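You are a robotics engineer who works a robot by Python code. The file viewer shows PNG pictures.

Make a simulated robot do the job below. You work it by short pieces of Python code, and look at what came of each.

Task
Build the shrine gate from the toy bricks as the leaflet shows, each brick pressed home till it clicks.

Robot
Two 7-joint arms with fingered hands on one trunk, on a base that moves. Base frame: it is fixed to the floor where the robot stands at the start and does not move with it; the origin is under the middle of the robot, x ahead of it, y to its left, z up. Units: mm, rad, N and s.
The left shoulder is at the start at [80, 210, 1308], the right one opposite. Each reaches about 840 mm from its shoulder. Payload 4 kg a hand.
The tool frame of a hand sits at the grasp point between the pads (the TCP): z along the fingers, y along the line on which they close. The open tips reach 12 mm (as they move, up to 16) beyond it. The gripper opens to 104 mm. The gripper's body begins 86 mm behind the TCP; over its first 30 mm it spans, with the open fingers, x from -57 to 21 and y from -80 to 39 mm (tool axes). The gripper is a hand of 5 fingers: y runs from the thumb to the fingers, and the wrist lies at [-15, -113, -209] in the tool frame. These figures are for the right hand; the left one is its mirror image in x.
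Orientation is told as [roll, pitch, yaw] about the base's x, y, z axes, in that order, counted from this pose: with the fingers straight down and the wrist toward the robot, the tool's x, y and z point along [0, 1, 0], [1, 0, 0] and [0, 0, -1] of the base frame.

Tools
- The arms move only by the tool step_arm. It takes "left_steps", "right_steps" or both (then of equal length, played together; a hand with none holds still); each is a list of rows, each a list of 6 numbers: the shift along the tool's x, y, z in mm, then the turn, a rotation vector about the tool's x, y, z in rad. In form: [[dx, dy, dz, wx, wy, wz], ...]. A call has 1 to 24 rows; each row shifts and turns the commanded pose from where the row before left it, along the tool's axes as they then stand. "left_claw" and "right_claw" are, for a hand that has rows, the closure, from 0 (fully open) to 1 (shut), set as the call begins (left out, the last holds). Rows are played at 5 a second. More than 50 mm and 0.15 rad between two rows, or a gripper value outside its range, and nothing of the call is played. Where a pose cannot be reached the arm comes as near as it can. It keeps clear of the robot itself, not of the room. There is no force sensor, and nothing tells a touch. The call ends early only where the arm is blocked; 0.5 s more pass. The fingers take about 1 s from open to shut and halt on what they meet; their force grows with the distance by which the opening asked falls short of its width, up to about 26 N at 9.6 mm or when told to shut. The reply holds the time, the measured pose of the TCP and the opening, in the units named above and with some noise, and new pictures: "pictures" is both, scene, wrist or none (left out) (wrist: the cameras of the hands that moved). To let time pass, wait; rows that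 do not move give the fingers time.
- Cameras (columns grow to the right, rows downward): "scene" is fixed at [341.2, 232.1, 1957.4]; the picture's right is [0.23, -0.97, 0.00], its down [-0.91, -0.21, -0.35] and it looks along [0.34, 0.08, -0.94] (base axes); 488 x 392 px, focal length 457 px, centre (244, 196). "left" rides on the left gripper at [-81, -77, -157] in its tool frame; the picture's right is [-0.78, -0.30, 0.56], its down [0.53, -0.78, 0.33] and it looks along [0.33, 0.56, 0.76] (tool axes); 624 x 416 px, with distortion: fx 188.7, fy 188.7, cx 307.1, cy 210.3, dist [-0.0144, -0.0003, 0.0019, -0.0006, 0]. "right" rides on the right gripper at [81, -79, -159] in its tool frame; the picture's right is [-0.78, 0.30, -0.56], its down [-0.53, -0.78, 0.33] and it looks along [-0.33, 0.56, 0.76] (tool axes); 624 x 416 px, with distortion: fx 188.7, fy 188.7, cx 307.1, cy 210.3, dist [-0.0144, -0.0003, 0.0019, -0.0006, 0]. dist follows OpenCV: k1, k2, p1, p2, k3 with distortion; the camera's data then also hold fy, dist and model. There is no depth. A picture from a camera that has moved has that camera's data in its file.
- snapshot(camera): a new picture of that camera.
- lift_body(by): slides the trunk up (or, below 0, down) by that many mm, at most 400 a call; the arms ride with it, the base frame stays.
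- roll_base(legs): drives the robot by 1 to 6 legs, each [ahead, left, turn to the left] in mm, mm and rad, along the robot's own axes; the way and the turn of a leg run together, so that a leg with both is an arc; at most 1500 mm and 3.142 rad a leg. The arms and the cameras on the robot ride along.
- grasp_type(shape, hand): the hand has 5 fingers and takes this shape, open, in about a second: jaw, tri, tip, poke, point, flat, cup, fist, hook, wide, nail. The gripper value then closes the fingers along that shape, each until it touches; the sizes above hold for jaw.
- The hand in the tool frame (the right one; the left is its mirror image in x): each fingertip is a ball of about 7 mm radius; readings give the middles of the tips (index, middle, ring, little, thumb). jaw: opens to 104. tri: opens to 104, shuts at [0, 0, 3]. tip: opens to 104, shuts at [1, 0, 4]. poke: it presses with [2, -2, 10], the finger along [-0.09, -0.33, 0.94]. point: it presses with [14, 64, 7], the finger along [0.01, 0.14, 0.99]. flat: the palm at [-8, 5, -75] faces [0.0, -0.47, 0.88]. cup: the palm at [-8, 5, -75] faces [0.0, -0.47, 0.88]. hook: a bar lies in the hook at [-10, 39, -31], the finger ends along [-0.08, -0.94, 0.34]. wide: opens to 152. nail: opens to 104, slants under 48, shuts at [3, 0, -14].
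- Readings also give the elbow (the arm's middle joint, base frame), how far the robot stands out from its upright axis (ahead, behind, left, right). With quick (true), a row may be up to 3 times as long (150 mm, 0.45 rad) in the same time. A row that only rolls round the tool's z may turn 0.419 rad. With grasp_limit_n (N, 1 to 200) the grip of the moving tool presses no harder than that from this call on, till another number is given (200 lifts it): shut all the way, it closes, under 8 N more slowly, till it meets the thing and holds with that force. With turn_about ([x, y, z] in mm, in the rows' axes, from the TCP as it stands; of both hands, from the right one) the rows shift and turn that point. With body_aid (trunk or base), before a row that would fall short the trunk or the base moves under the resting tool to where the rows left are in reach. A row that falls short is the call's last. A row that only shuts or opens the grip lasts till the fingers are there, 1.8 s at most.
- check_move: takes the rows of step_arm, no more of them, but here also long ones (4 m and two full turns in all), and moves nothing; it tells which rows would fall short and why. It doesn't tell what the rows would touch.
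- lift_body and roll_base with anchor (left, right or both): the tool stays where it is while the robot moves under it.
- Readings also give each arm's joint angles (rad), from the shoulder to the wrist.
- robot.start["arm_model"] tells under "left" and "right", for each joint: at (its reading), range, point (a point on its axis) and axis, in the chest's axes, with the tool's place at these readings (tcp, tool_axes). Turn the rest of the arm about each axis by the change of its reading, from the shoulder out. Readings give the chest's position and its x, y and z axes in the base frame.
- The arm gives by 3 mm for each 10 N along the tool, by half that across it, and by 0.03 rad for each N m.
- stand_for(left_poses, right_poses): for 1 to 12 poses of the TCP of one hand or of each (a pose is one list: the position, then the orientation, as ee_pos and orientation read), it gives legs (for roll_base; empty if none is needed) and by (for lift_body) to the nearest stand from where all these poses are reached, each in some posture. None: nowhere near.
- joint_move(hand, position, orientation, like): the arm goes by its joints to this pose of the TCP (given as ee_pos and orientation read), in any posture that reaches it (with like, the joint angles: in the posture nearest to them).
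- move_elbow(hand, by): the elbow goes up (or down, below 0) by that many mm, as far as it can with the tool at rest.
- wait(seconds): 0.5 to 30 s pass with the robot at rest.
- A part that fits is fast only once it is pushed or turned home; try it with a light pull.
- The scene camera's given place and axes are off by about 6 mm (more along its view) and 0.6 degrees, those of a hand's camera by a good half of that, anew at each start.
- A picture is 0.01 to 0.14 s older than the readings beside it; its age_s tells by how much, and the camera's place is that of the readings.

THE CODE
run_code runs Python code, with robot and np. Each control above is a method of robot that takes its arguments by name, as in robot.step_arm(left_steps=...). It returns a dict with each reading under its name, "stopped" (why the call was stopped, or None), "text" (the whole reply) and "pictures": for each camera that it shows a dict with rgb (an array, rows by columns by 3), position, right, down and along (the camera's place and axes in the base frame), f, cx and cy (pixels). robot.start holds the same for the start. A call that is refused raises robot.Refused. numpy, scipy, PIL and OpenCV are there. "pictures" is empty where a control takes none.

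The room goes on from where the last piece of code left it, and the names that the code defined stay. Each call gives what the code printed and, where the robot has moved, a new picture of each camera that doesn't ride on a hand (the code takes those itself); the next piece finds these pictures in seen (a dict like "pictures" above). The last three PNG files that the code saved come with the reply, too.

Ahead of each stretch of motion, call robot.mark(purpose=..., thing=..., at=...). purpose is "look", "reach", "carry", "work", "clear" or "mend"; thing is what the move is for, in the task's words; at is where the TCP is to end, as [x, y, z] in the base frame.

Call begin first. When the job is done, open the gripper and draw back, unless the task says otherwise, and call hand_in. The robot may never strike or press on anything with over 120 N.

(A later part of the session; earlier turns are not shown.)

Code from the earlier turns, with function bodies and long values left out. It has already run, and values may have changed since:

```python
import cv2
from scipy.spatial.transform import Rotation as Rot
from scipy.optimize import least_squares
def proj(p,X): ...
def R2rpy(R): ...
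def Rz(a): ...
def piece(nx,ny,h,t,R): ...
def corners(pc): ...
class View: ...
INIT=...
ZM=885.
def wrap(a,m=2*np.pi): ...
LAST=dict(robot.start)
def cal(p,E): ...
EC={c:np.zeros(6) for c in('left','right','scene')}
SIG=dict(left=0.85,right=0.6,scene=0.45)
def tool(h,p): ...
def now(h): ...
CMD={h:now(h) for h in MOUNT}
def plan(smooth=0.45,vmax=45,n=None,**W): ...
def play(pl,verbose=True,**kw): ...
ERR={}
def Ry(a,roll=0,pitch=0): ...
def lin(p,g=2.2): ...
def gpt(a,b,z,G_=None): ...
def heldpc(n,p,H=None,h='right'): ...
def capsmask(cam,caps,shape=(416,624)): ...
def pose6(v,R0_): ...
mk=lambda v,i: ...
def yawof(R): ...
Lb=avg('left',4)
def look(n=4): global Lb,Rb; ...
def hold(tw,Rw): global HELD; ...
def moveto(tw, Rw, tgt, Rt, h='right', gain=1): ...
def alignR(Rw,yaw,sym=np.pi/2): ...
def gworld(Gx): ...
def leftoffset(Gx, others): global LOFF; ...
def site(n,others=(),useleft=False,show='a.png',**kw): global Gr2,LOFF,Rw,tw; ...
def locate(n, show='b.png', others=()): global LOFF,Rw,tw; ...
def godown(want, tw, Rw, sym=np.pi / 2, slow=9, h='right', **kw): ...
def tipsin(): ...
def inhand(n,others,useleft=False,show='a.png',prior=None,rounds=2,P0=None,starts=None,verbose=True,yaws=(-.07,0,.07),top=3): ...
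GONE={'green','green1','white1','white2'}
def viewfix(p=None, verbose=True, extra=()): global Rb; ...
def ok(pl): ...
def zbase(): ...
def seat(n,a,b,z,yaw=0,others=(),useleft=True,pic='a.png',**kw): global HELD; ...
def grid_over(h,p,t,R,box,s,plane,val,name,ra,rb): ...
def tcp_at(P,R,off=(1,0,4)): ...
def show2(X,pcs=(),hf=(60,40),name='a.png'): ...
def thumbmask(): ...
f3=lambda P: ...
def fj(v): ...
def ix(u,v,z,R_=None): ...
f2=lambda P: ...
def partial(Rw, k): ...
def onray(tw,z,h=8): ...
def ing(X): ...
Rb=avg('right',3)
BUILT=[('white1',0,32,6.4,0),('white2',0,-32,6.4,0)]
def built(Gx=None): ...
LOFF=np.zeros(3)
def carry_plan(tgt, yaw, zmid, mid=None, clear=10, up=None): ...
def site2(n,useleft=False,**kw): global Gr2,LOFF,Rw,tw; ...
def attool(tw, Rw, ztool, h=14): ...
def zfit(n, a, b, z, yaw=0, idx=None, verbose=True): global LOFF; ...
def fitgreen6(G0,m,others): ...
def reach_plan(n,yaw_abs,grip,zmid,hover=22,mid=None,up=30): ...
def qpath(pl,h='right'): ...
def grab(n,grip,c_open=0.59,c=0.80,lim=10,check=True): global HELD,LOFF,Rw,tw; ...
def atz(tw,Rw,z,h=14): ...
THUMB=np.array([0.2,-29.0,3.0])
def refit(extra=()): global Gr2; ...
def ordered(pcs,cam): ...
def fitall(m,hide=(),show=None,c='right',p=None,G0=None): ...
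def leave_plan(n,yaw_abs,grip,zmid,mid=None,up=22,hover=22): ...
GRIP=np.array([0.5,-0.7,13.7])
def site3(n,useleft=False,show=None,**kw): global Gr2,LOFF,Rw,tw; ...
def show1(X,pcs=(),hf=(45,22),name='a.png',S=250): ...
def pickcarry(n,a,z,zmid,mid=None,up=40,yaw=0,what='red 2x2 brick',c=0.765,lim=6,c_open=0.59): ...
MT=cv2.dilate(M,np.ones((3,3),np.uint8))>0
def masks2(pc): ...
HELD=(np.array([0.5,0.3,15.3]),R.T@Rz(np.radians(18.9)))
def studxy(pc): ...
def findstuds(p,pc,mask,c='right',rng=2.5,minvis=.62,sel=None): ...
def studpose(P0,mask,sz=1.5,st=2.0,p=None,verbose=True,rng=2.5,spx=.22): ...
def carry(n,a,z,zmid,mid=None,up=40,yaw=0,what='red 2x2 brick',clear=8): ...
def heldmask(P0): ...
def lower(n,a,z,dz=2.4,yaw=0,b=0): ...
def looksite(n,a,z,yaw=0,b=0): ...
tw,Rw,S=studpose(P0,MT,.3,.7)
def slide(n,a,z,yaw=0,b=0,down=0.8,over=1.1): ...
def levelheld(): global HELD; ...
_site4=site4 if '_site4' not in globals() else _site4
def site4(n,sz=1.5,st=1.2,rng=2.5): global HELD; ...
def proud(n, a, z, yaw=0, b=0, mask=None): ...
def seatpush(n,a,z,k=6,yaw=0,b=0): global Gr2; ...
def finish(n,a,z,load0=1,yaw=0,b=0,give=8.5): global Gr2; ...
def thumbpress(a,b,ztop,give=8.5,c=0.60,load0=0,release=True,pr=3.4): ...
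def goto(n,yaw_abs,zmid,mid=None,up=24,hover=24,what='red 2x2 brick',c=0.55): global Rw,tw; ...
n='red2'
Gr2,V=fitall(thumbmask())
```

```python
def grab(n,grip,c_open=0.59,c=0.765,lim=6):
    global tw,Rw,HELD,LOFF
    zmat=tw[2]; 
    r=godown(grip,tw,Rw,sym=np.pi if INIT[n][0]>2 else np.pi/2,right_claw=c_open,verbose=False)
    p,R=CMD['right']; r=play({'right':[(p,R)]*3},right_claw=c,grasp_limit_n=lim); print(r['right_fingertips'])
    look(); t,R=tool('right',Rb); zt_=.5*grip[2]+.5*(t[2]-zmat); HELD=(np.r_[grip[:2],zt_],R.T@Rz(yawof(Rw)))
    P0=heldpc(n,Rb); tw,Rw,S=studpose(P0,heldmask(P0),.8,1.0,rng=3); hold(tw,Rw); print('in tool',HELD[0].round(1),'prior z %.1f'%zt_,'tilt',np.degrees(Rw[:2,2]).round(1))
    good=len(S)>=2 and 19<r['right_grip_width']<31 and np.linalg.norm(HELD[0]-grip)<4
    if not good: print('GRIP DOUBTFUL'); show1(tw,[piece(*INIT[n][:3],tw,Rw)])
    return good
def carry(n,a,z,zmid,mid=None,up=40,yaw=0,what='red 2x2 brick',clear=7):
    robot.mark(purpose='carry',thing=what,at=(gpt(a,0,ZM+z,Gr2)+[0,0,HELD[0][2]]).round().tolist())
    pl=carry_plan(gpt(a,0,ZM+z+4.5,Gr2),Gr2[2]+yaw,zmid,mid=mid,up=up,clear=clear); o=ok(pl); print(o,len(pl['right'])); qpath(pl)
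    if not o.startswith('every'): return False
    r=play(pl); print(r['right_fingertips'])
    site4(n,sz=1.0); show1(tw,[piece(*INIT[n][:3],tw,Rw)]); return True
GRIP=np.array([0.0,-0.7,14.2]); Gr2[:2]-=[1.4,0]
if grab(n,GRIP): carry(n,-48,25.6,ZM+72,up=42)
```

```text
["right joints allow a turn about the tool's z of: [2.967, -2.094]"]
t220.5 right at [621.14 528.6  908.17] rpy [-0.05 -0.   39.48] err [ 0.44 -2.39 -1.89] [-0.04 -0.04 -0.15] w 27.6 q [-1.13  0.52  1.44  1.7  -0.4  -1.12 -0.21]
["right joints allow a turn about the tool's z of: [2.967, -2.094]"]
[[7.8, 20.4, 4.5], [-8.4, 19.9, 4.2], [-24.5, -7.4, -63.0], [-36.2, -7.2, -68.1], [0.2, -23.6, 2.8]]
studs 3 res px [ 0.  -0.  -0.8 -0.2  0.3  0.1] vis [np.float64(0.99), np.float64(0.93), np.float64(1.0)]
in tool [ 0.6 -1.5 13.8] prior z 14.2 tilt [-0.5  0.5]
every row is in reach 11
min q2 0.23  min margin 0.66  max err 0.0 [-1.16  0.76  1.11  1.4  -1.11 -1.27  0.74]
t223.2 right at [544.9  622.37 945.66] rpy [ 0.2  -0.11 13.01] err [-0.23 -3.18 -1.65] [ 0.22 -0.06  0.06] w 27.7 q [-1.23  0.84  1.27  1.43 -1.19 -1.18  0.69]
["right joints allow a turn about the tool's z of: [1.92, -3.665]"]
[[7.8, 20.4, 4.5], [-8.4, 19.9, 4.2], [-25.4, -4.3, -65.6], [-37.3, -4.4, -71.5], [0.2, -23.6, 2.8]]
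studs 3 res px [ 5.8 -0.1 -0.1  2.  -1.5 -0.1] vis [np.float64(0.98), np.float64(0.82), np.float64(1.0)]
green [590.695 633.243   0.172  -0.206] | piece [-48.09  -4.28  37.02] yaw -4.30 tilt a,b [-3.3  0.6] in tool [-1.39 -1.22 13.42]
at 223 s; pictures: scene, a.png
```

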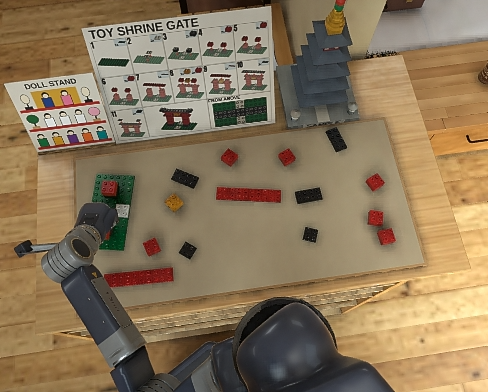

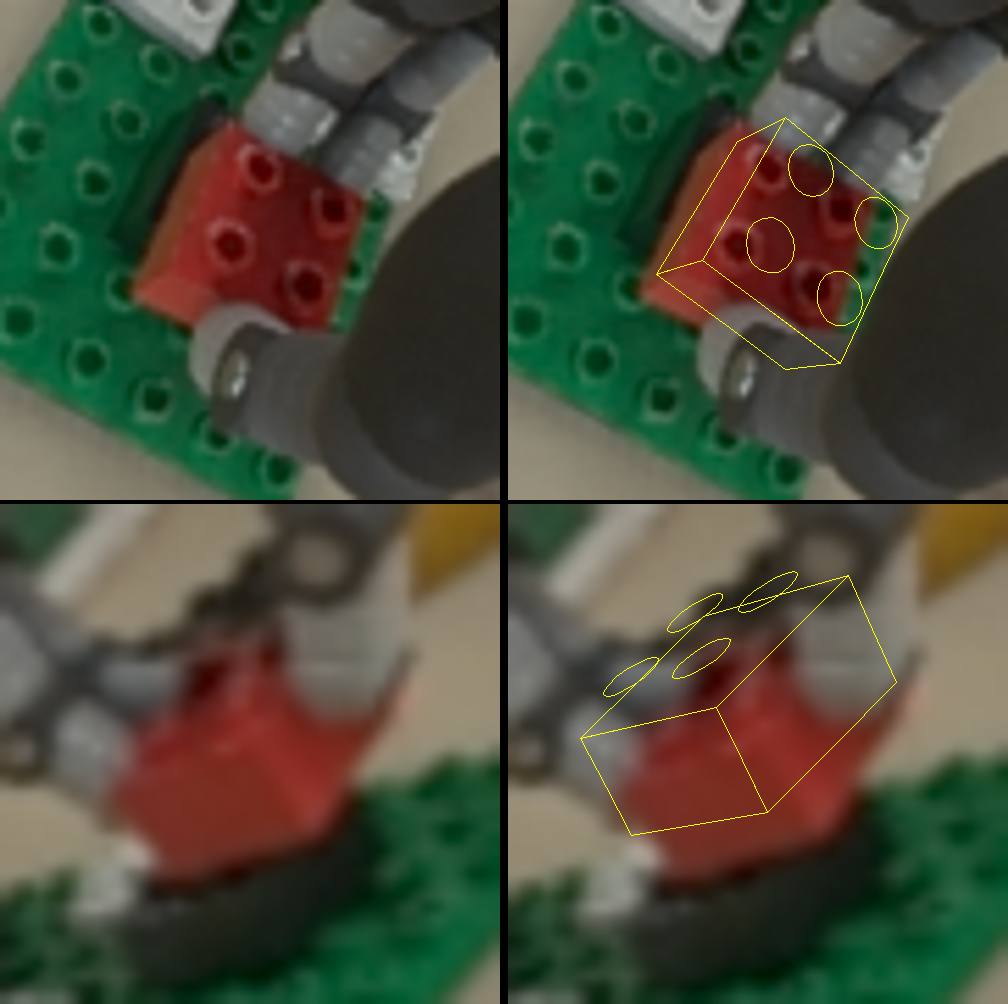

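```python
def coarse(P0,mask,rng=7,p=None,yaws=(-.12,-.06,0,.06,.12)):
    q=cal(lin(Rb if p is None else p,1.2),EC['right']); g=q['rgb'].astype(np.float32).max(2); sc=q['f']/((P0['t']+[0,0,P0['h']]-q['position'])@q['along'])
    dog=cv2.GaussianBlur(g,(0,0),1.4*sc)/(cv2.GaussianBlur(g,(0,0),3.0*sc)+2); dog[mask]=1; dog=np.clip(dog,.72,1.1)
    S=studxy(P0)+[0,0,4.5]; gs=np.arange(-rng,rng+.01,.5); C=np.array([(a,b,0) for a in gs for b in gs]); best=(9e9,)
    for y in yaws:
        R_=Rz(y*2/P0['nx'])@P0['R']; uv=proj(q,P0['t']+C[:,None]+(S@R_.T)[None]).astype(np.float32)
        v=cv2.remap(dog,uv[...,0],uv[...,1],cv2.INTER_LINEAR,borderValue=1).mean(1)+2e-4*(C**2).sum(1)+.1*y*y
        if v.min()<best[0]: best=(v.min(),C[v.argmin()],R_)
    return piece(P0['nx'],P0['ny'],P0['h'],P0['t']+best[1],best[2]),best[0]
def studpose(P0,mask,sz=1.5,st=2.0,p=None,verbose=True,rng=7,spx=.2):
    P1,sc=coarse(P0,mask,rng,p); S,q=findstuds(Rb if p is None else p,P1,mask,rng=1,minvis=.55)
    X=np.array([s['X'] for s in S]); UV=np.array([s['uv'] for s in S]); w=np.array([s['vis'] for s in S])[:,None]**2/spx
    def f(v):
        t_,R_=pose6(v,P1['R']); return np.r_[((proj(q,X@R_.T+t_)-UV)*w).ravel(),(v[:2]-P0['t'][:2])/8,(v[2]-P0['t'][2])/sz,v[3:5]/np.radians(st),v[5]/.2]
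    s=least_squares(f,np.r_[P1['t'],0,0,0],loss='soft_l1',f_scale=1.5)
    if verbose: print('studs',len(S),'score %.2f'%sc,'res px',(s.fun[:2*len(S)]/np.repeat(w,2)).round(1)[:12])
    return (*pose6(s.x,P1['R']),S)
t,R=tool('right',Rb); HELD=(np.array([0.6,-1.5,19.]),R.T@Rz(Gr2[2])); P0=heldpc(n,Rb)
for sz,st in ((.5,.5),(3,1.5),(10,10)):
    tw,Rw,S=studpose(P0,MT,sz,st); print(ing(tw),(R.T@(tw-t)).round(2),np.degrees(Rz(-Gr2[2])@Rw[:,2])[:2].round(1),np.degrees(wrap(yawof(Rw)-Gr2[2],np.pi/2)).round(2))
tw,Rw,S=studpose(P0,MT,3,1.5)
a_,b_=inhand(n,[gworld(Gr2)]+ordered(built(),Rb['position']),useleft=True,P0=piece(*INIT[n][:3],tw,Rw),starts=[(0,0,0)],yaws=(0,),show=None); print(ing(a_))
show1(tw,[piece(*INIT[n][:3],tw,Rw),built()[3]],S=330)
```

```text
studs 3 score 0.74 res px [ 0.2 -0.  -0.4  0.1  0.  -0. ]
[-49.24   0.03  31.59] [ 2.96 -2.14 18.87] [-0.2  0.2] 2.82
studs 3 score 0.74 res px [ 0.1  0.  -0.1  0.1  0.  -0.1]
[-49.72   0.05  32.88] [ 3.01 -2.61 17.57] [-0.6  1.4] 2.67
studs 3 score 0.74 res px [ 0.  0. -0. -0.  0. -0.]
[-48.99  -1.27  31.87] [ 1.65 -1.96 18.59] [-0.9  3.4] 2.47
studs 3 score 0.74 res px [ 0.1  0.  -0.1  0.1  0.  -0.1]
red2 at [542.85 621.94 926.52] normal [-0.7  6.4] yaw 12.32 moved [ 1.15 -2.85 -1.57] [-5.1  0.1 -0.2] rms [4.3, 3.8] sd [0.2  0.15 0.33] [272]
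[-49.07  -2.95  31.31]
at 223 s; pictures: a.png
```

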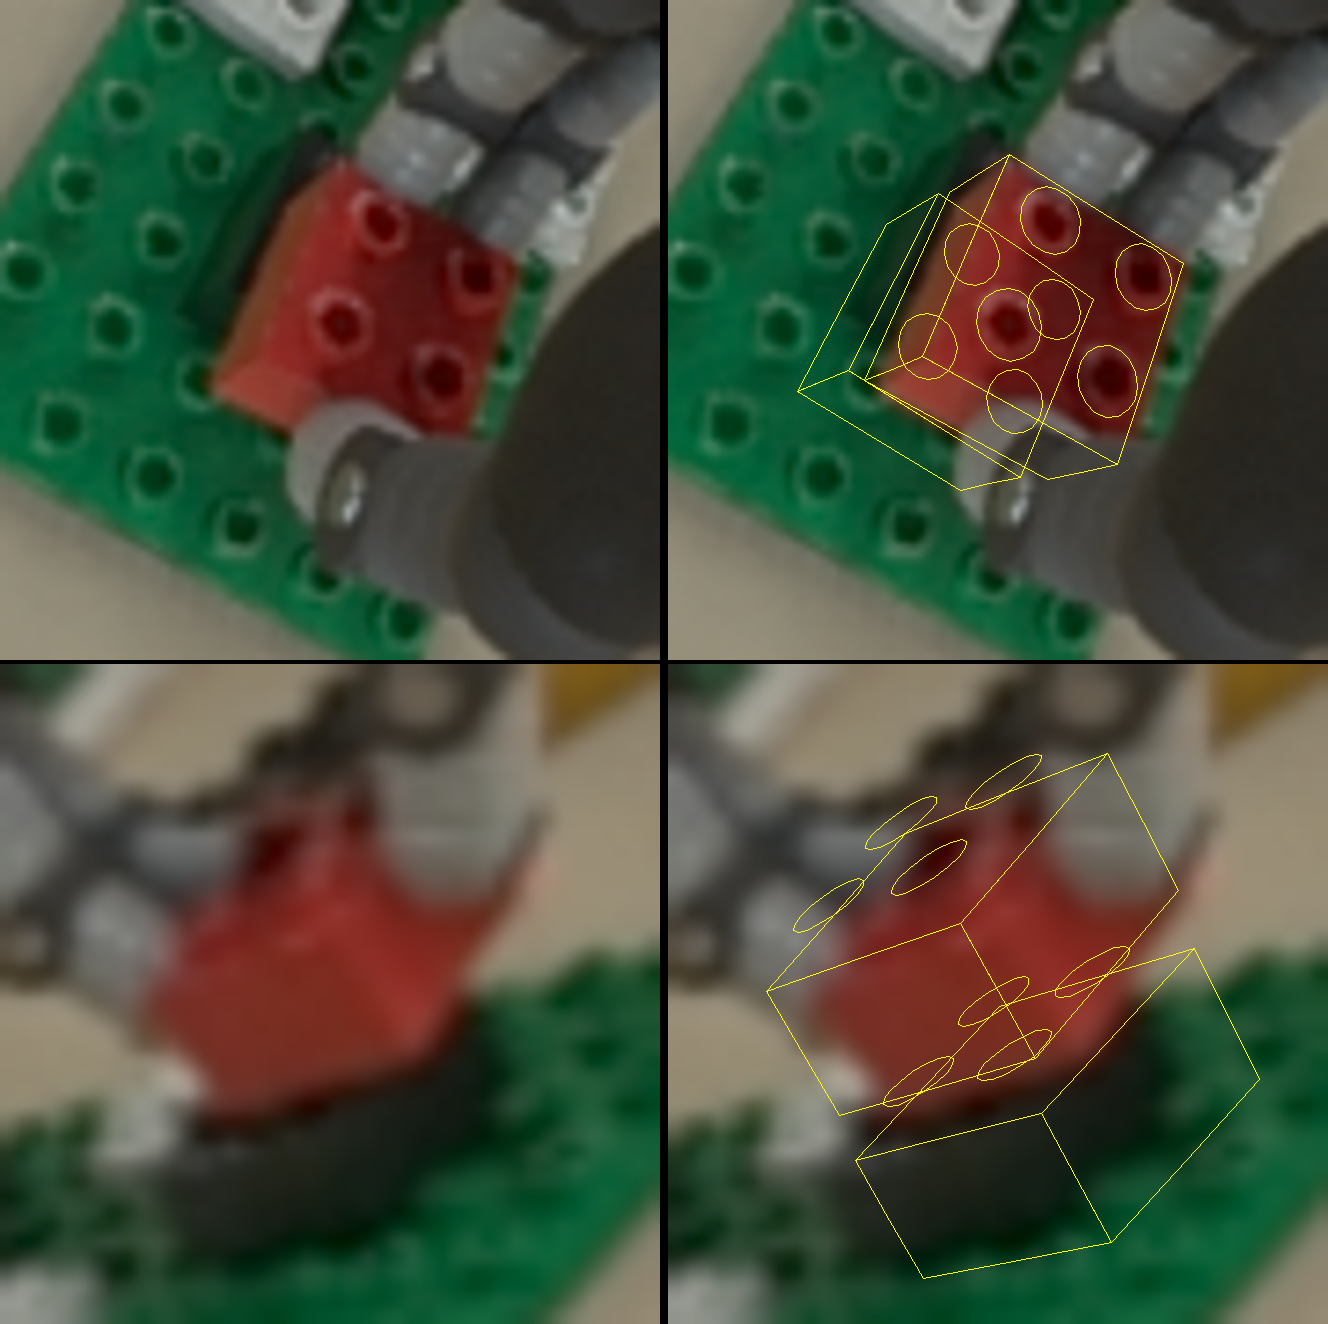

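```python
_fitall=fitall if '_fitall' not in globals() else _fitall
def gcost(G0,m,hide=(),c='right',p=None):
    q=cal(lin(Rb if p is None else p,1.4),EC[c])
    for pc in hide:
        M=np.zeros(m.shape,np.uint8); cv2.fillConvexPoly(M,cv2.convexHull(proj(q,corners(pc)).round().astype(np.int32)),1); m=m|(cv2.dilate(M,np.ones((7,7),np.uint8))>0)
    v=View(q,[gworld(G0)]+ordered(built(G0),q['position']),mask=m,sig=SIG[c],ss=3,pad=6,sc=12); v.prep([gworld(G0)]+ordered(built(G0),q['position'])); return v.cost/v.n
P0=piece(*INIT[n][:3],tw,Rw); m=masks2(P0)[0]|thumbmask()
for k in (0,16,32):
    G0=np.r_[gpt(k,0,0,Gr2)[:2],Gr2[2:]]; x,V=_fitall(m,[P0],G0=G0); print(k,x.round(3),'rms %.2f'%V.rms,'cost %.3f'%gcost(x,m,[P0]))
    if k==16: Gbest=x
Gr2=Gbest
Gl,V=_fitall(masks2(P0)[1],[P0],c='left',p=Lb); LOFF=np.r_[Gr2[:2]-Gl[:2],Gr2[3]-Gl[3]]; print(LOFF)
print(ing(tw)); show1(tw,[piece(*INIT[n][:3],tw,Rw),built()[3]],(60,30),S=330)
```

```text
0 [592.835 633.756   0.17   -0.125] rms 6.92 cost 0.799
16 [604.983 635.543   0.178  -0.501] rms 3.54 cost 0.204
32 [619.613 638.452   0.177   0.329] rms 5.17 cost 0.667
[-2.12650773 -0.53556839 -0.83897374]
[-64.19   0.63  33.18]
at 223 s; pictures: a.png
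```

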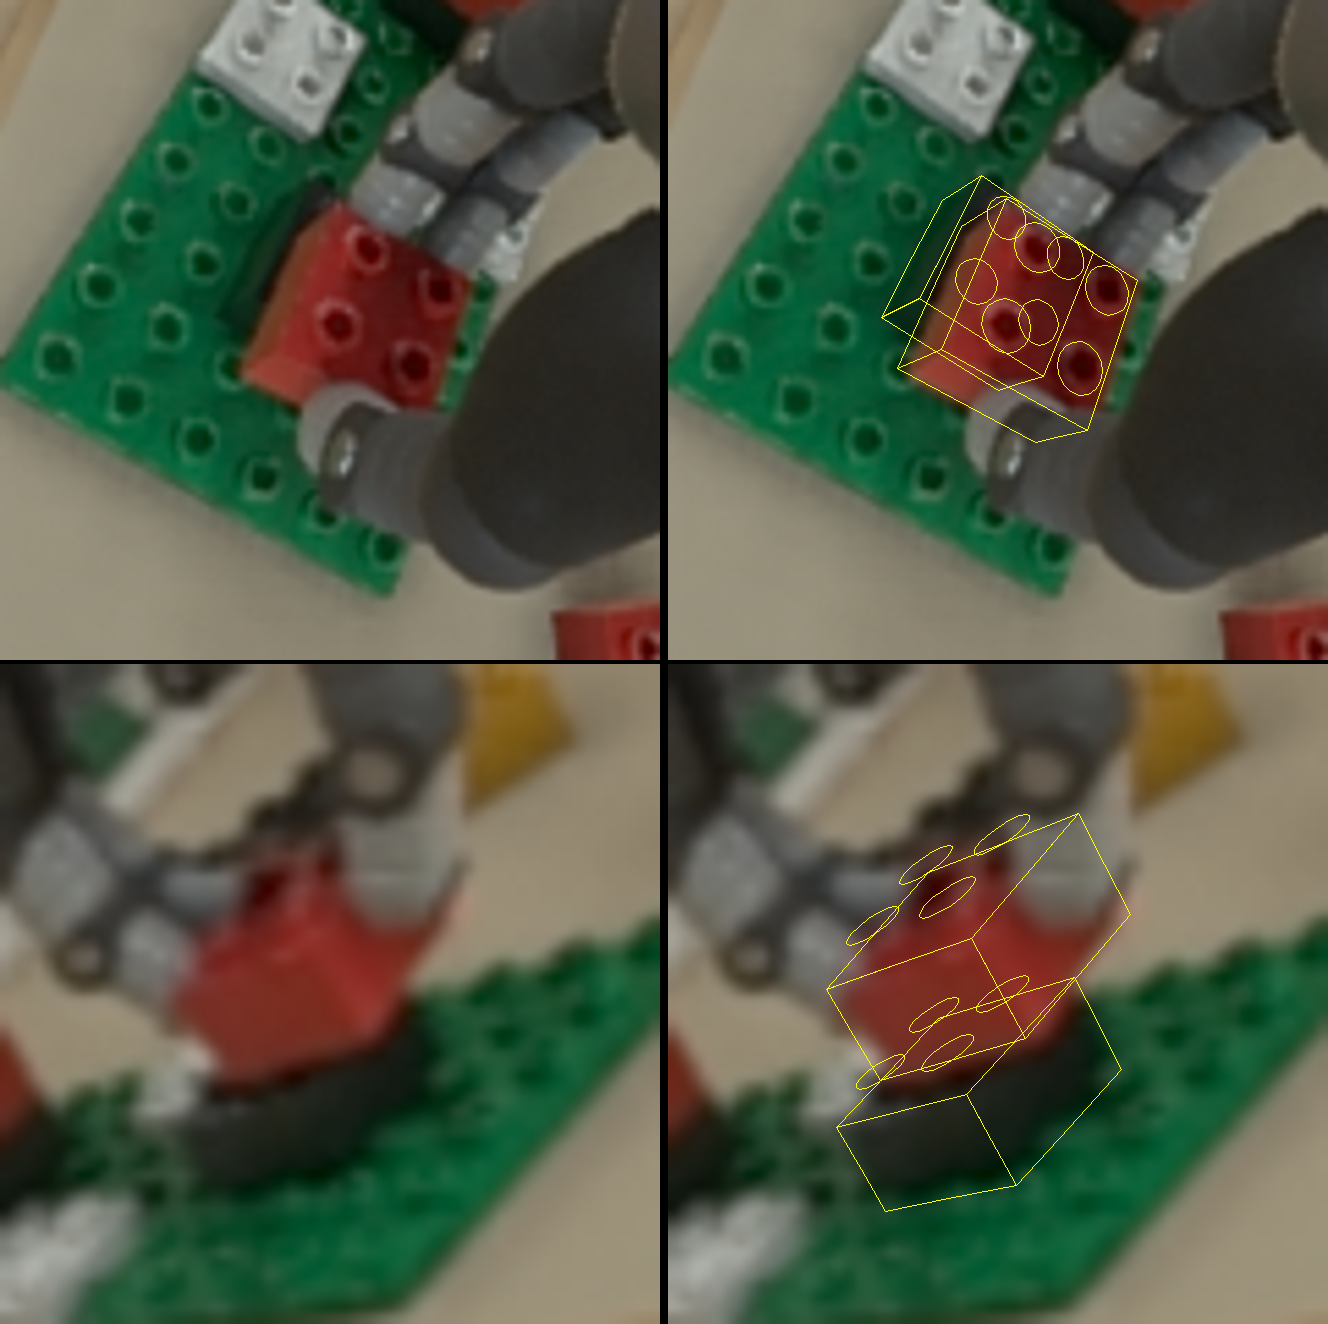

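```python
def fitall(m,hide=(),show=None,c='right',p=None,G0=None):
    x,V=_fitall(m,hide,show,c,p,G0)
    if c=='right':
        cs=gcost(x,m,hide)
        if cs>0.42:
            res=[(cs,x,V)]
            for da,db in ((8,0),(-8,0),(16,0),(-16,0),(0,8),(0,-8),(0,16),(0,-16)):
                y,W=_fitall(m,hide,None,c,p,np.r_[gpt(da,db,0,x)[:2],x[2:]]); res.append((gcost(y,m,hide),y,W))
            cs2,x,V=min(res,key=lambda t:t[0]); print('green search: cost %.2f -> %.2f'%(cs,cs2))
    return x,V
tw=(a_*.6+tw*.4); Rw=Rot.from_matrix([b_,Rw]).mean(weights=[.7,.3]).as_matrix(); print(ing(tw),np.degrees(Rw[:2,2])); hold(tw,Rw)
p0,R0_=CMD['right']; p,R=moveto(tw,Rw,gpt(-48,0,ZM+Gr2[3]+25.6+4.5+5,Gr2),alignR(Rw,Gr2[2]))
r=play(plan(right=[(p0+[0,0,5],R0_,6),(p,R,8)],smooth=0.25)); print(r['right_fingertips'])
def both(n,sz=2.5,show=True):
    # studs first, then the whole outline in both cameras
    global tw,Rw
    _site4(n,sz,2.5,7); t1,R1=tw,Rw
    t2,R2=inhand(n,[gworld(Gr2)]+ordered(built(),Rb['position']),useleft=True,P0=piece(*INIT[n][:3],tw,Rw),starts=[(0,0,0)],yaws=(0,),show=None,verbose=False)
    print('   outline:',ing(t2),'yaw %.2f'%np.degrees(wrap(yawof(R2)-Gr2[2],np.pi/2)),'tilt a,b',np.degrees(Rz(-Gr2[2])@R2[:,2])[:2].round(1))
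    if show: show1(tw,[piece(*INIT[n][:3],t1,R1),piece(*INIT[n][:3],t2,R2)|{'col':(0,255,255)}],S=300)
    return (t1,R1),(t2,R2)
A,B=both(n)
```

```text
[-63.81  -1.17  32.24] [-0.72646203  4.84555252]
t224.3 right at [560.65 625.54 946.07] rpy [ 4.92 -0.07 11.13] err [ 0.02 -2.3  -3.94] [-0.03  0.31  0.36] w 27.7 q [-1.2   0.83  1.29  1.45 -1.12 -1.13  0.7 ]
["right joints allow a turn about the tool's z of: [2.094, -3.84]"]
[[7.8, 20.4, 4.5], [-8.4, 19.9, 4.2], [-25.4, -4.3, -65.6], [-37.3, -4.4, -71.5], [0.2, -23.6, 2.8]]
studs 3 score 0.74 res px [ 0.  -0.   0.   0.  -0.1 -0. ]
green [604.871 634.496   0.178  -1.622] | piece [-47.14   1.73  33.82] yaw 0.38 tilt a,b [-0.2 -0.2] in tool [ 1.15 -2.01 18.63]
   outline: [-47.66   1.14  35.11] yaw 1.42 tilt a,b [0.1 2.4]
at 224 s; pictures: scene, a.png
```

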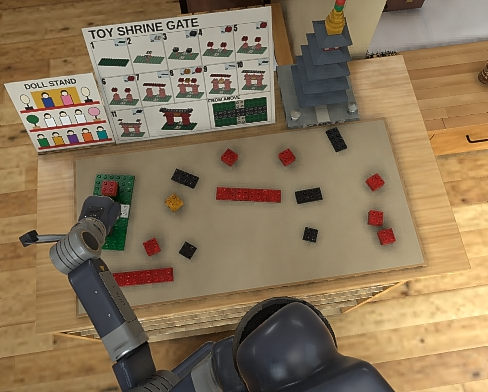

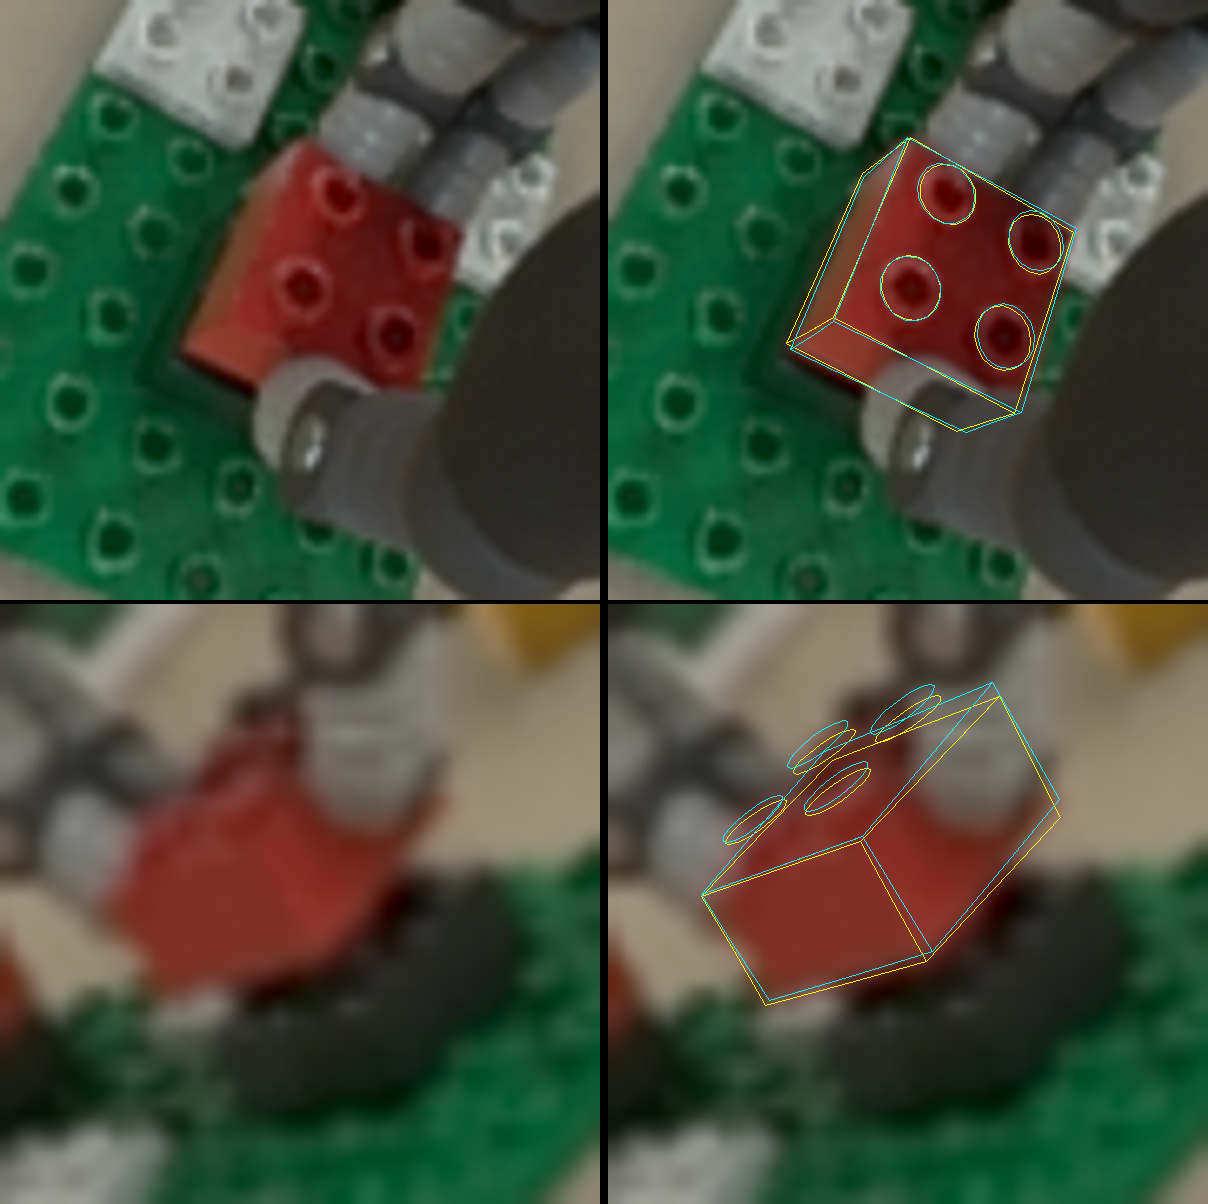

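```python
def blend(A,B,w=.5):
    global tw,Rw
    tw=A[0]*(1-w)+B[0]*w; Rw=Rot.from_matrix([A[1],B[1]]).mean(weights=[1-w,w]).as_matrix(); hold(tw,Rw)
def looksite(n,a,z,yaw=0,b=0):
    global HELD
    t,R=now('right'); h=INIT[n][2]+4.5; top=t+R@(HELD[0]+HELD[1][:,2]*h); y=yawof(R@HELD[1])
    HELD=(R.T@(top-[0,0,h]-t),R.T@Rz(y))
    _site4(n,2,1.0,6)
    for zz in (2.8,4.5): print(' if %.1f proud:'%zz,(ing(atz(tw,Rw,ZM+Gr2[3]+z+zz,h=h))[:2]-[a,b]).round(2),end='')
    print(); tg=piece(*INIT[n][:3],gpt(a,b,ZM+Gr2[3]+z+2.8,Gr2),Rz(Gr2[2]+yaw)); show1(tw,[tg])
def lower(n,a,z,dz=2.0,yaw=0,b=0):
    p,R=moveto(tw,Rw,gpt(a,b,ZM+Gr2[3]+z+dz,Gr2),alignR(Rw,Gr2[2]+yaw))
    r=play(plan(right=[(p+[0,0,4],R,6),(p,R,3)],smooth=0.3)); print(r['right_fingertips'])
    return looksite(n,a,z,yaw,b)
blend(A,B); lower(n,-48,25.6)
```

```text
t225.4 right at [560.11 624.74 943.97] rpy [ 5.89 -0.3  10.11] err [-0.22 -1.2   0.88] [-0.14  0.03  0.25] w 27.8 q [-1.21  0.82  1.3   1.46 -1.11 -1.11  0.72]
["right joints allow a turn about the tool's z of: [2.094, -3.84]"]
[[9.2, 20.1, 3.7], [-8.4, 19.4, 4.0], [-25.4, -4.3, -65.6], [-37.3, -4.4, -71.5], [0.2, -23.6, 2.8]]
studs 3 score 0.75 res px [ 0.1  0.  -0.   0.1 -0.1 -0.1]
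green [605.017 636.054   0.178   1.05 ] | piece [-48.44  -1.33  29.7 ] yaw 0.50 tilt a,b [-0.3  0.3] in tool [ 0.01 -2.33 17.89]
 if 2.8 proud: [ 0.18 -1.8 ] if 4.5 proud: [-0.63 -1.18]
at 225 s; pictures: scene, a.png
```

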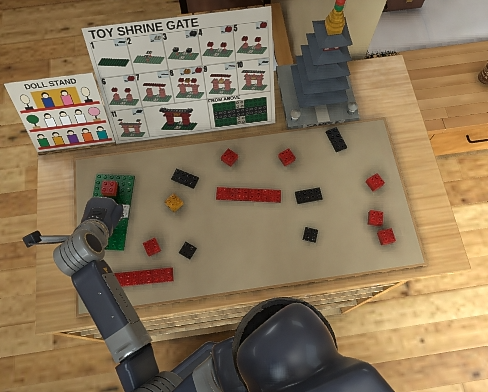

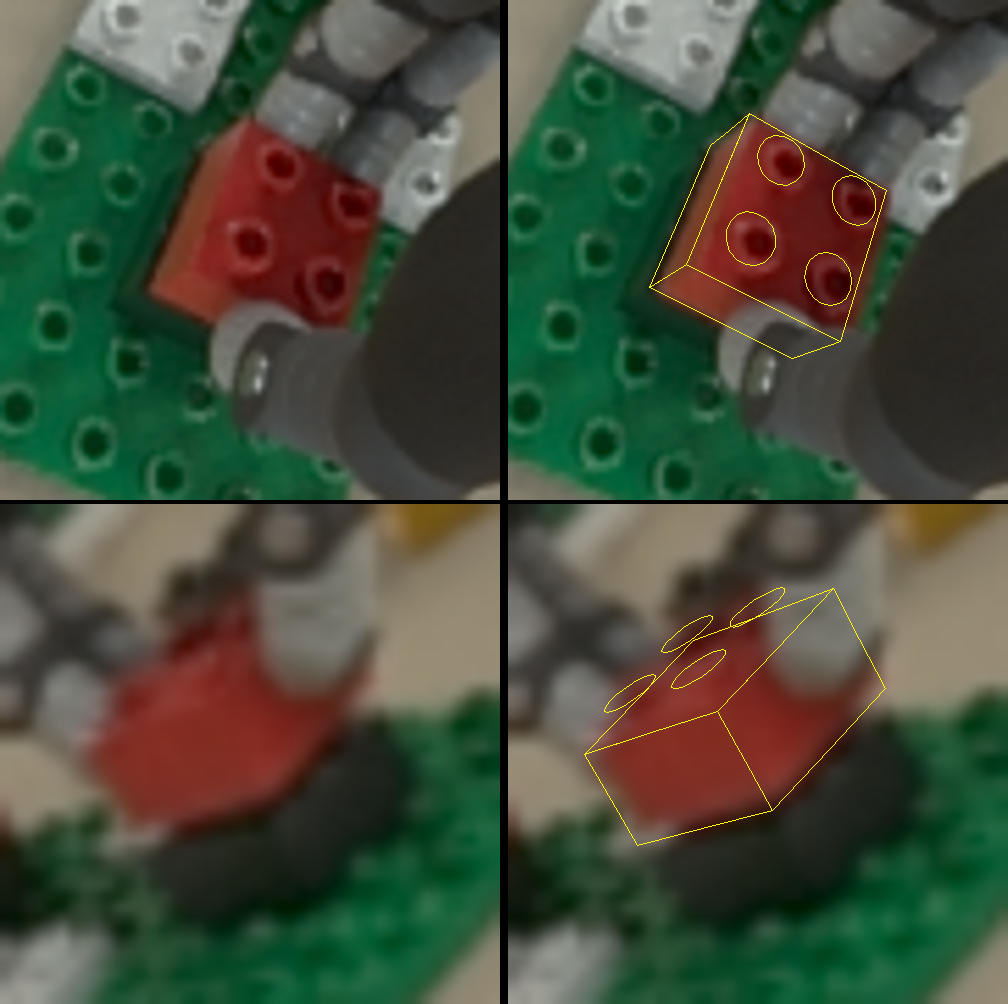

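```python
slide(n,-48,25.6,down=1.0,over=1.15)
```

```text
t226.2 right at [561.63 624.89 942.52] rpy [ 5.95 -0.39  9.56] err [ 0.9  -2.52  0.42] [-0.06 -0.05  0.2 ] w 28.1 q [-1.21  0.82  1.3   1.45 -1.12 -1.11  0.74]
["right joints allow a turn about the tool's z of: [2.094, -3.84]"]
[[9.2, 20.1, 3.7], [-8.4, 19.4, 4.0], [-25.4, -4.3, -65.6], [-37.3, -4.4, -71.5], [0.2, -23.6, 2.8]]
studs 3 score 0.75 res px [ 0.1  0.  -0.   0.1 -0.1 -0.1]
green [606.258 635.055   0.181  -0.524] | piece [-48.01  -0.1   29.79] yaw 0.00 tilt a,b [-0.2  0.3] in tool [-0.01 -2.43 17.91]
 if 2.8 proud: [ 0.65 -0.62] if 4.5 proud: [-0.15  0.01]
at 226 s; pictures: scene, a.png
```

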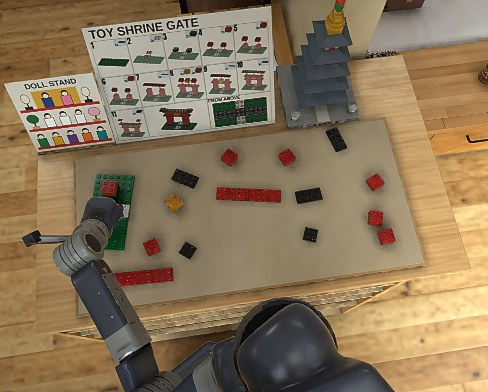

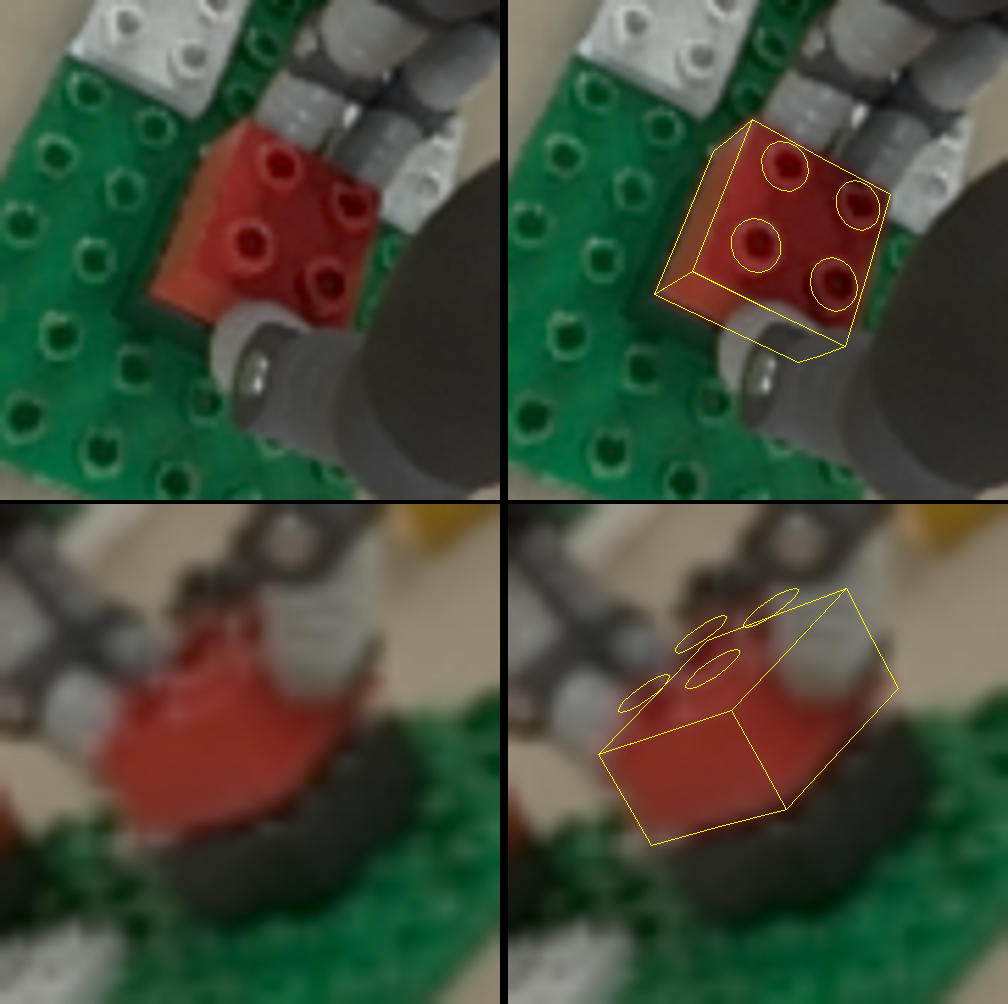

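```python
ld,pr=seatpush(n,-48,25.6,4.5)
```

```text
t226.9 right at [560.7  625.7  940.42] rpy [ 6.19 -0.58  9.59] err [-0.03 -1.72  2.83] [ 0.2  -0.2   0.23] w 28.8 q [-1.21  0.81  1.3   1.45 -1.12 -1.1   0.74]
["right joints allow a turn about the tool's z of: [2.094, -3.84]"]
[[9.2, 20.1, 3.7], [-8.4, 19.4, 4.0], [-25.4, -4.3, -65.6], [-37.3, -4.4, -71.5], [0.2, -23.6, 2.8]]
[605.461 635.867   0.18   -1.103] went down 1.5 of 4.5
red2 proud 3.43 from 3 studs; rest px [-0.1  -0.23] spread 0.10
at 227 s; pictures: scene, a.png
```

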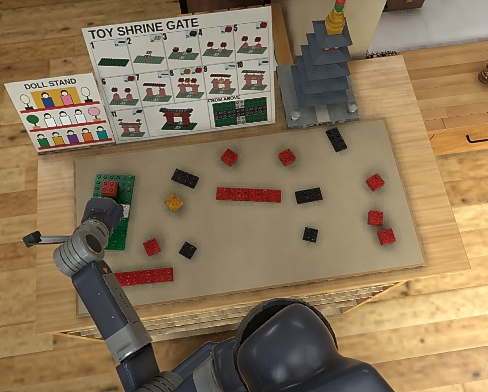

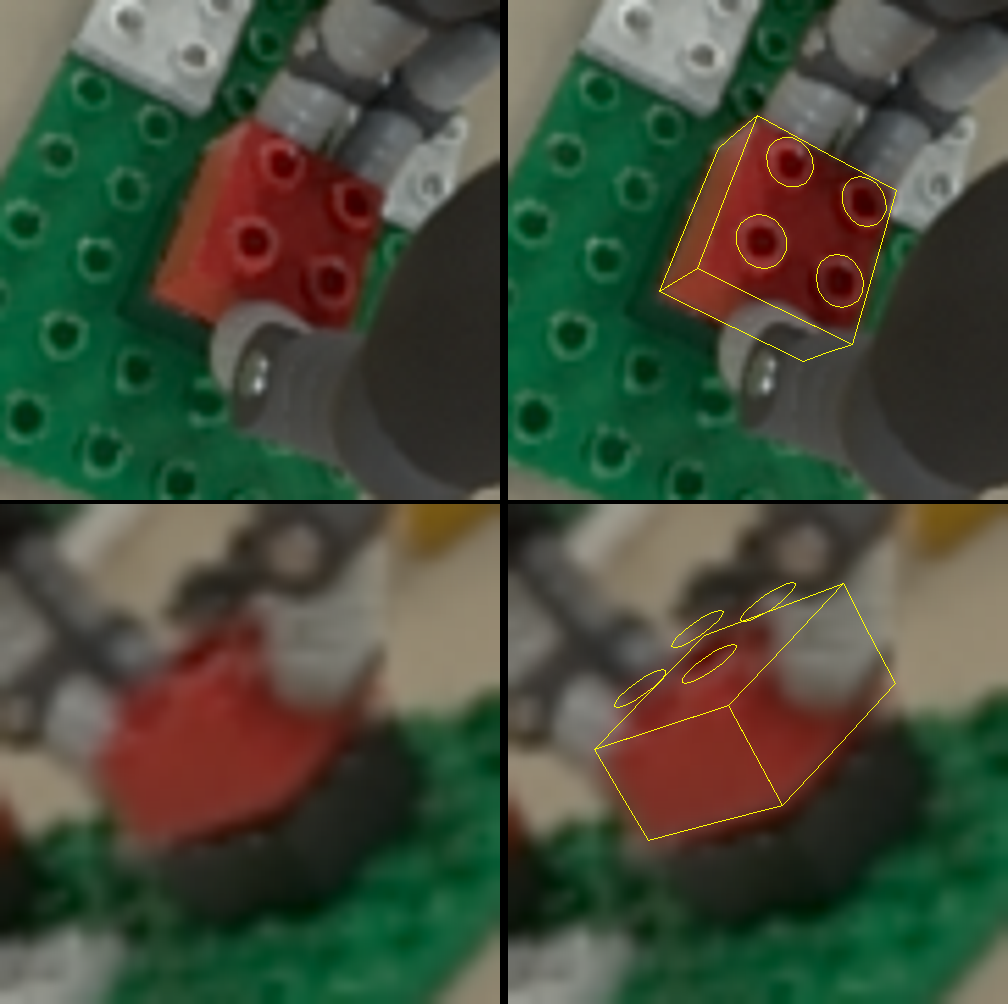

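```python
COPEN=0.58; THUMB=np.array([0.1,-29.6,3.0])
def thumbpress(a,b,ztop,give=8.5,load0=0,release=True,pr=3.4):
    p,R=CMD['right']; t,Rt_=tool('right',Rb); dc=p-t+[0,0,load0]; Rn=Ry(R2rpy(R)[2])
    P=lambda z:gpt(a,b,ZM+Gr2[3]+z,Gr2)-Rn@THUMB+dc
    hi=P(ztop+pr+4.5+8+6)
    pre=[(p+[0,0,load0*.6],R),(p+[0,0,load0],R)] if release else []
    CMD0=CMD['right']; CMD['right']=(p+[0,0,load0],R)
    rest=plan(right=[(np.r_[p[:2],hi[2]],R,13),(hi,Rn,15),(P(ztop+pr+9),Rn,7)],smooth=0.2)['right']; CMD['right']=CMD0
    zs=np.linspace(ztop+pr+9,ztop+7.5-give-1.5,5)[1:]
    r=play({'right':pre+rest+[(P(z),Rn) for z in zs]},right_claw=COPEN,grasp_limit_n=200); print(r['right_fingertips'])
    return r
finish(n,-48,25.6,load0=3)
```

```text
t229.8 right at [587.92 632.02 951.12] rpy [0.76 0.67 9.71] err [ 0.43 -1.67 11.35] [0.64 0.79 0.35] w 42.7 q [-1.05  0.9   1.23  1.32 -1.21 -1.15  0.69]
["right joints allow a turn about the tool's z of: [1.396, -2.967]"]
[[9.4, 29.2, 3.5], [-8.6, 29.2, 3.6], [-25.3, -7.3, -56.1], [-35.3, -7.9, -61.6], [-1.5, -28.5, 2.4]]
[606.226 635.294   0.183  -0.448] thumb [-47.14  -0.99  54.07] over the seated top 9.3 give 11.8
at 230 s; pictures: scene, a.png
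```

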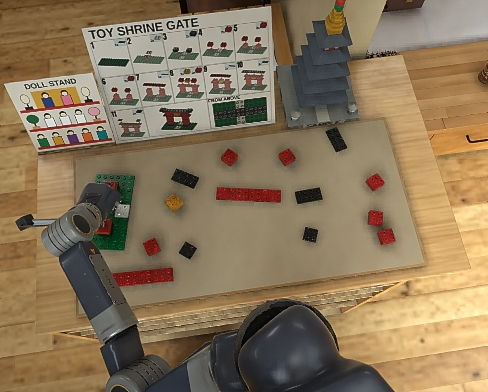

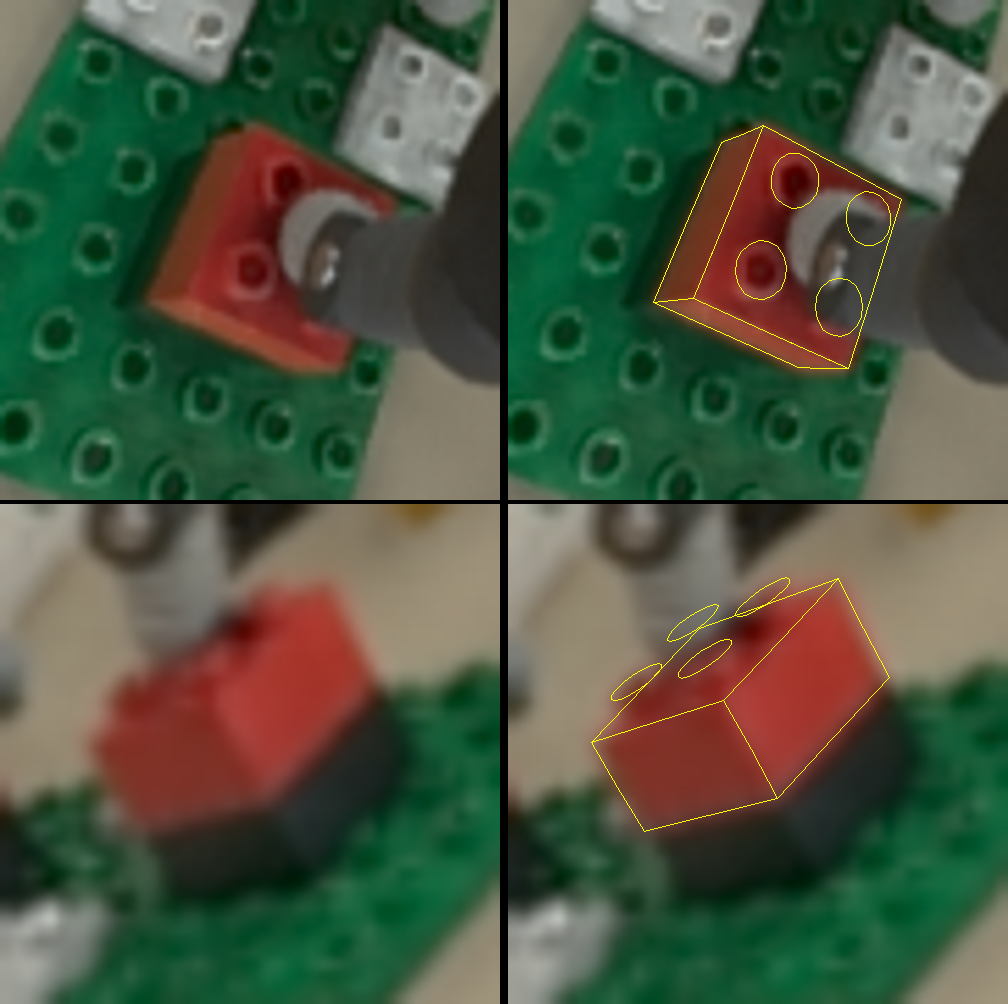

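```python
def smallthumb():
    t,R=tool('right',Rb); T=np.array(LAST['right_fingertips']); W=lambda v:t+R@np.array(v,float)
    return capsmask(cal(Rb,EC['right']),[(W(T[4]),W(T[4]+[0,-6,-25]),9.3),(W(T[4]+[0,-6,-25]),W([0,-40,-60]),11),(W([0,-40,-60]),W([-3,-50,-100]),20)])
proud(n,-48,25.6,mask=smallthumb())
def checkall(names=None):
    global Gr2
    m=thumbmask(); q=cal(Rb,EC['right'])
    try: Gr2,V=fitall(m); print('green',Gr2.round(3),'rms %.1f'%V.rms)
    except Exception as e: print('green not seen'); return
    for B in BUILT:
        if names is not None and B[0] in names: proud(B[0],B[1],B[3],B[4],B[2],mask=m)
def goto(n,yaw_abs,zmid,mid=None,up=30,hover=24,what='red 2x2 brick',c=None):
    global tw,Rw
    pl,pg=reach_plan(n,yaw_abs,GRIP,zmid,up=up,hover=hover,mid=mid); o=ok(pl); print(o,len(pl['right'])); qpath(pl)
    if not o.startswith('every'): return False
    robot.mark(purpose='reach',thing=what,at=pg.round().tolist())
    r=play(pl,**({} if c is None else {'right_claw':c})); look(); tw,Rw=locate(n,show=None); tipsin(); show1(tw,[piece(*INIT[n][:3],tw,Rw)],(75,25)); return True
n='red3'
goto(n,39.4,ZM+82,up=34)
checkall(['red1','red2','white1','white2'])
```

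```text
red2 proud -0.15 from 2 studs; rest px [-0.03 -0.13] spread 0.06
every row is in reach 10
min q2 0.05  min margin 0.55  max err 0.0 [-0.55  0.05  0.29  1.92 -0.29 -1.39  0.43]
t232.2 right at [546.08 507.86 934.68] rpy [ 0.09 -0.08 39.54] err [ 1.43 -2.11  0.07] [ 0.13 -0.01  0.15] w 43.8 q [-1.62  0.5   1.7   1.95 -0.49 -1.2  -0.04]
["right joints allow a turn about the tool's z of: [3.142, -1.745]"]
red3 at [542.99 506.61 894.36] normal [-0.   0.1] yaw 39.57 moved [ 0.08 -1.11 -1.05] [-0.1 -0.   0.2] rms [4.0] sd [0.17 0.07 0.3 ] [133, 135, 133]
in tool [ 0.94 -3.24 40.31]
tips in piece [array([32.4,  8.3, 36.9]), array([32.4, -9.7, 36.7]), array([-27.1,  -0.6,  37.3])]
green search: cost 0.49 -> 0.49
green [605.584 635.358   0.181  -0.278] rms 6.3
white1 proud 0.15 from 4 studs; rest px [0.75 0.53] spread 0.78
white2 proud -0.21 from 4 studs; rest px [0.07 0.06] spread 0.12
red1 proud 0.09 from 4 studs; rest px [-0.06 -0.07] spread 0.08
red2 proud -0.26 from 4 studs; rest px [0.17 0.09] spread 0.13
at 232 s; pictures: scene, a.png
```

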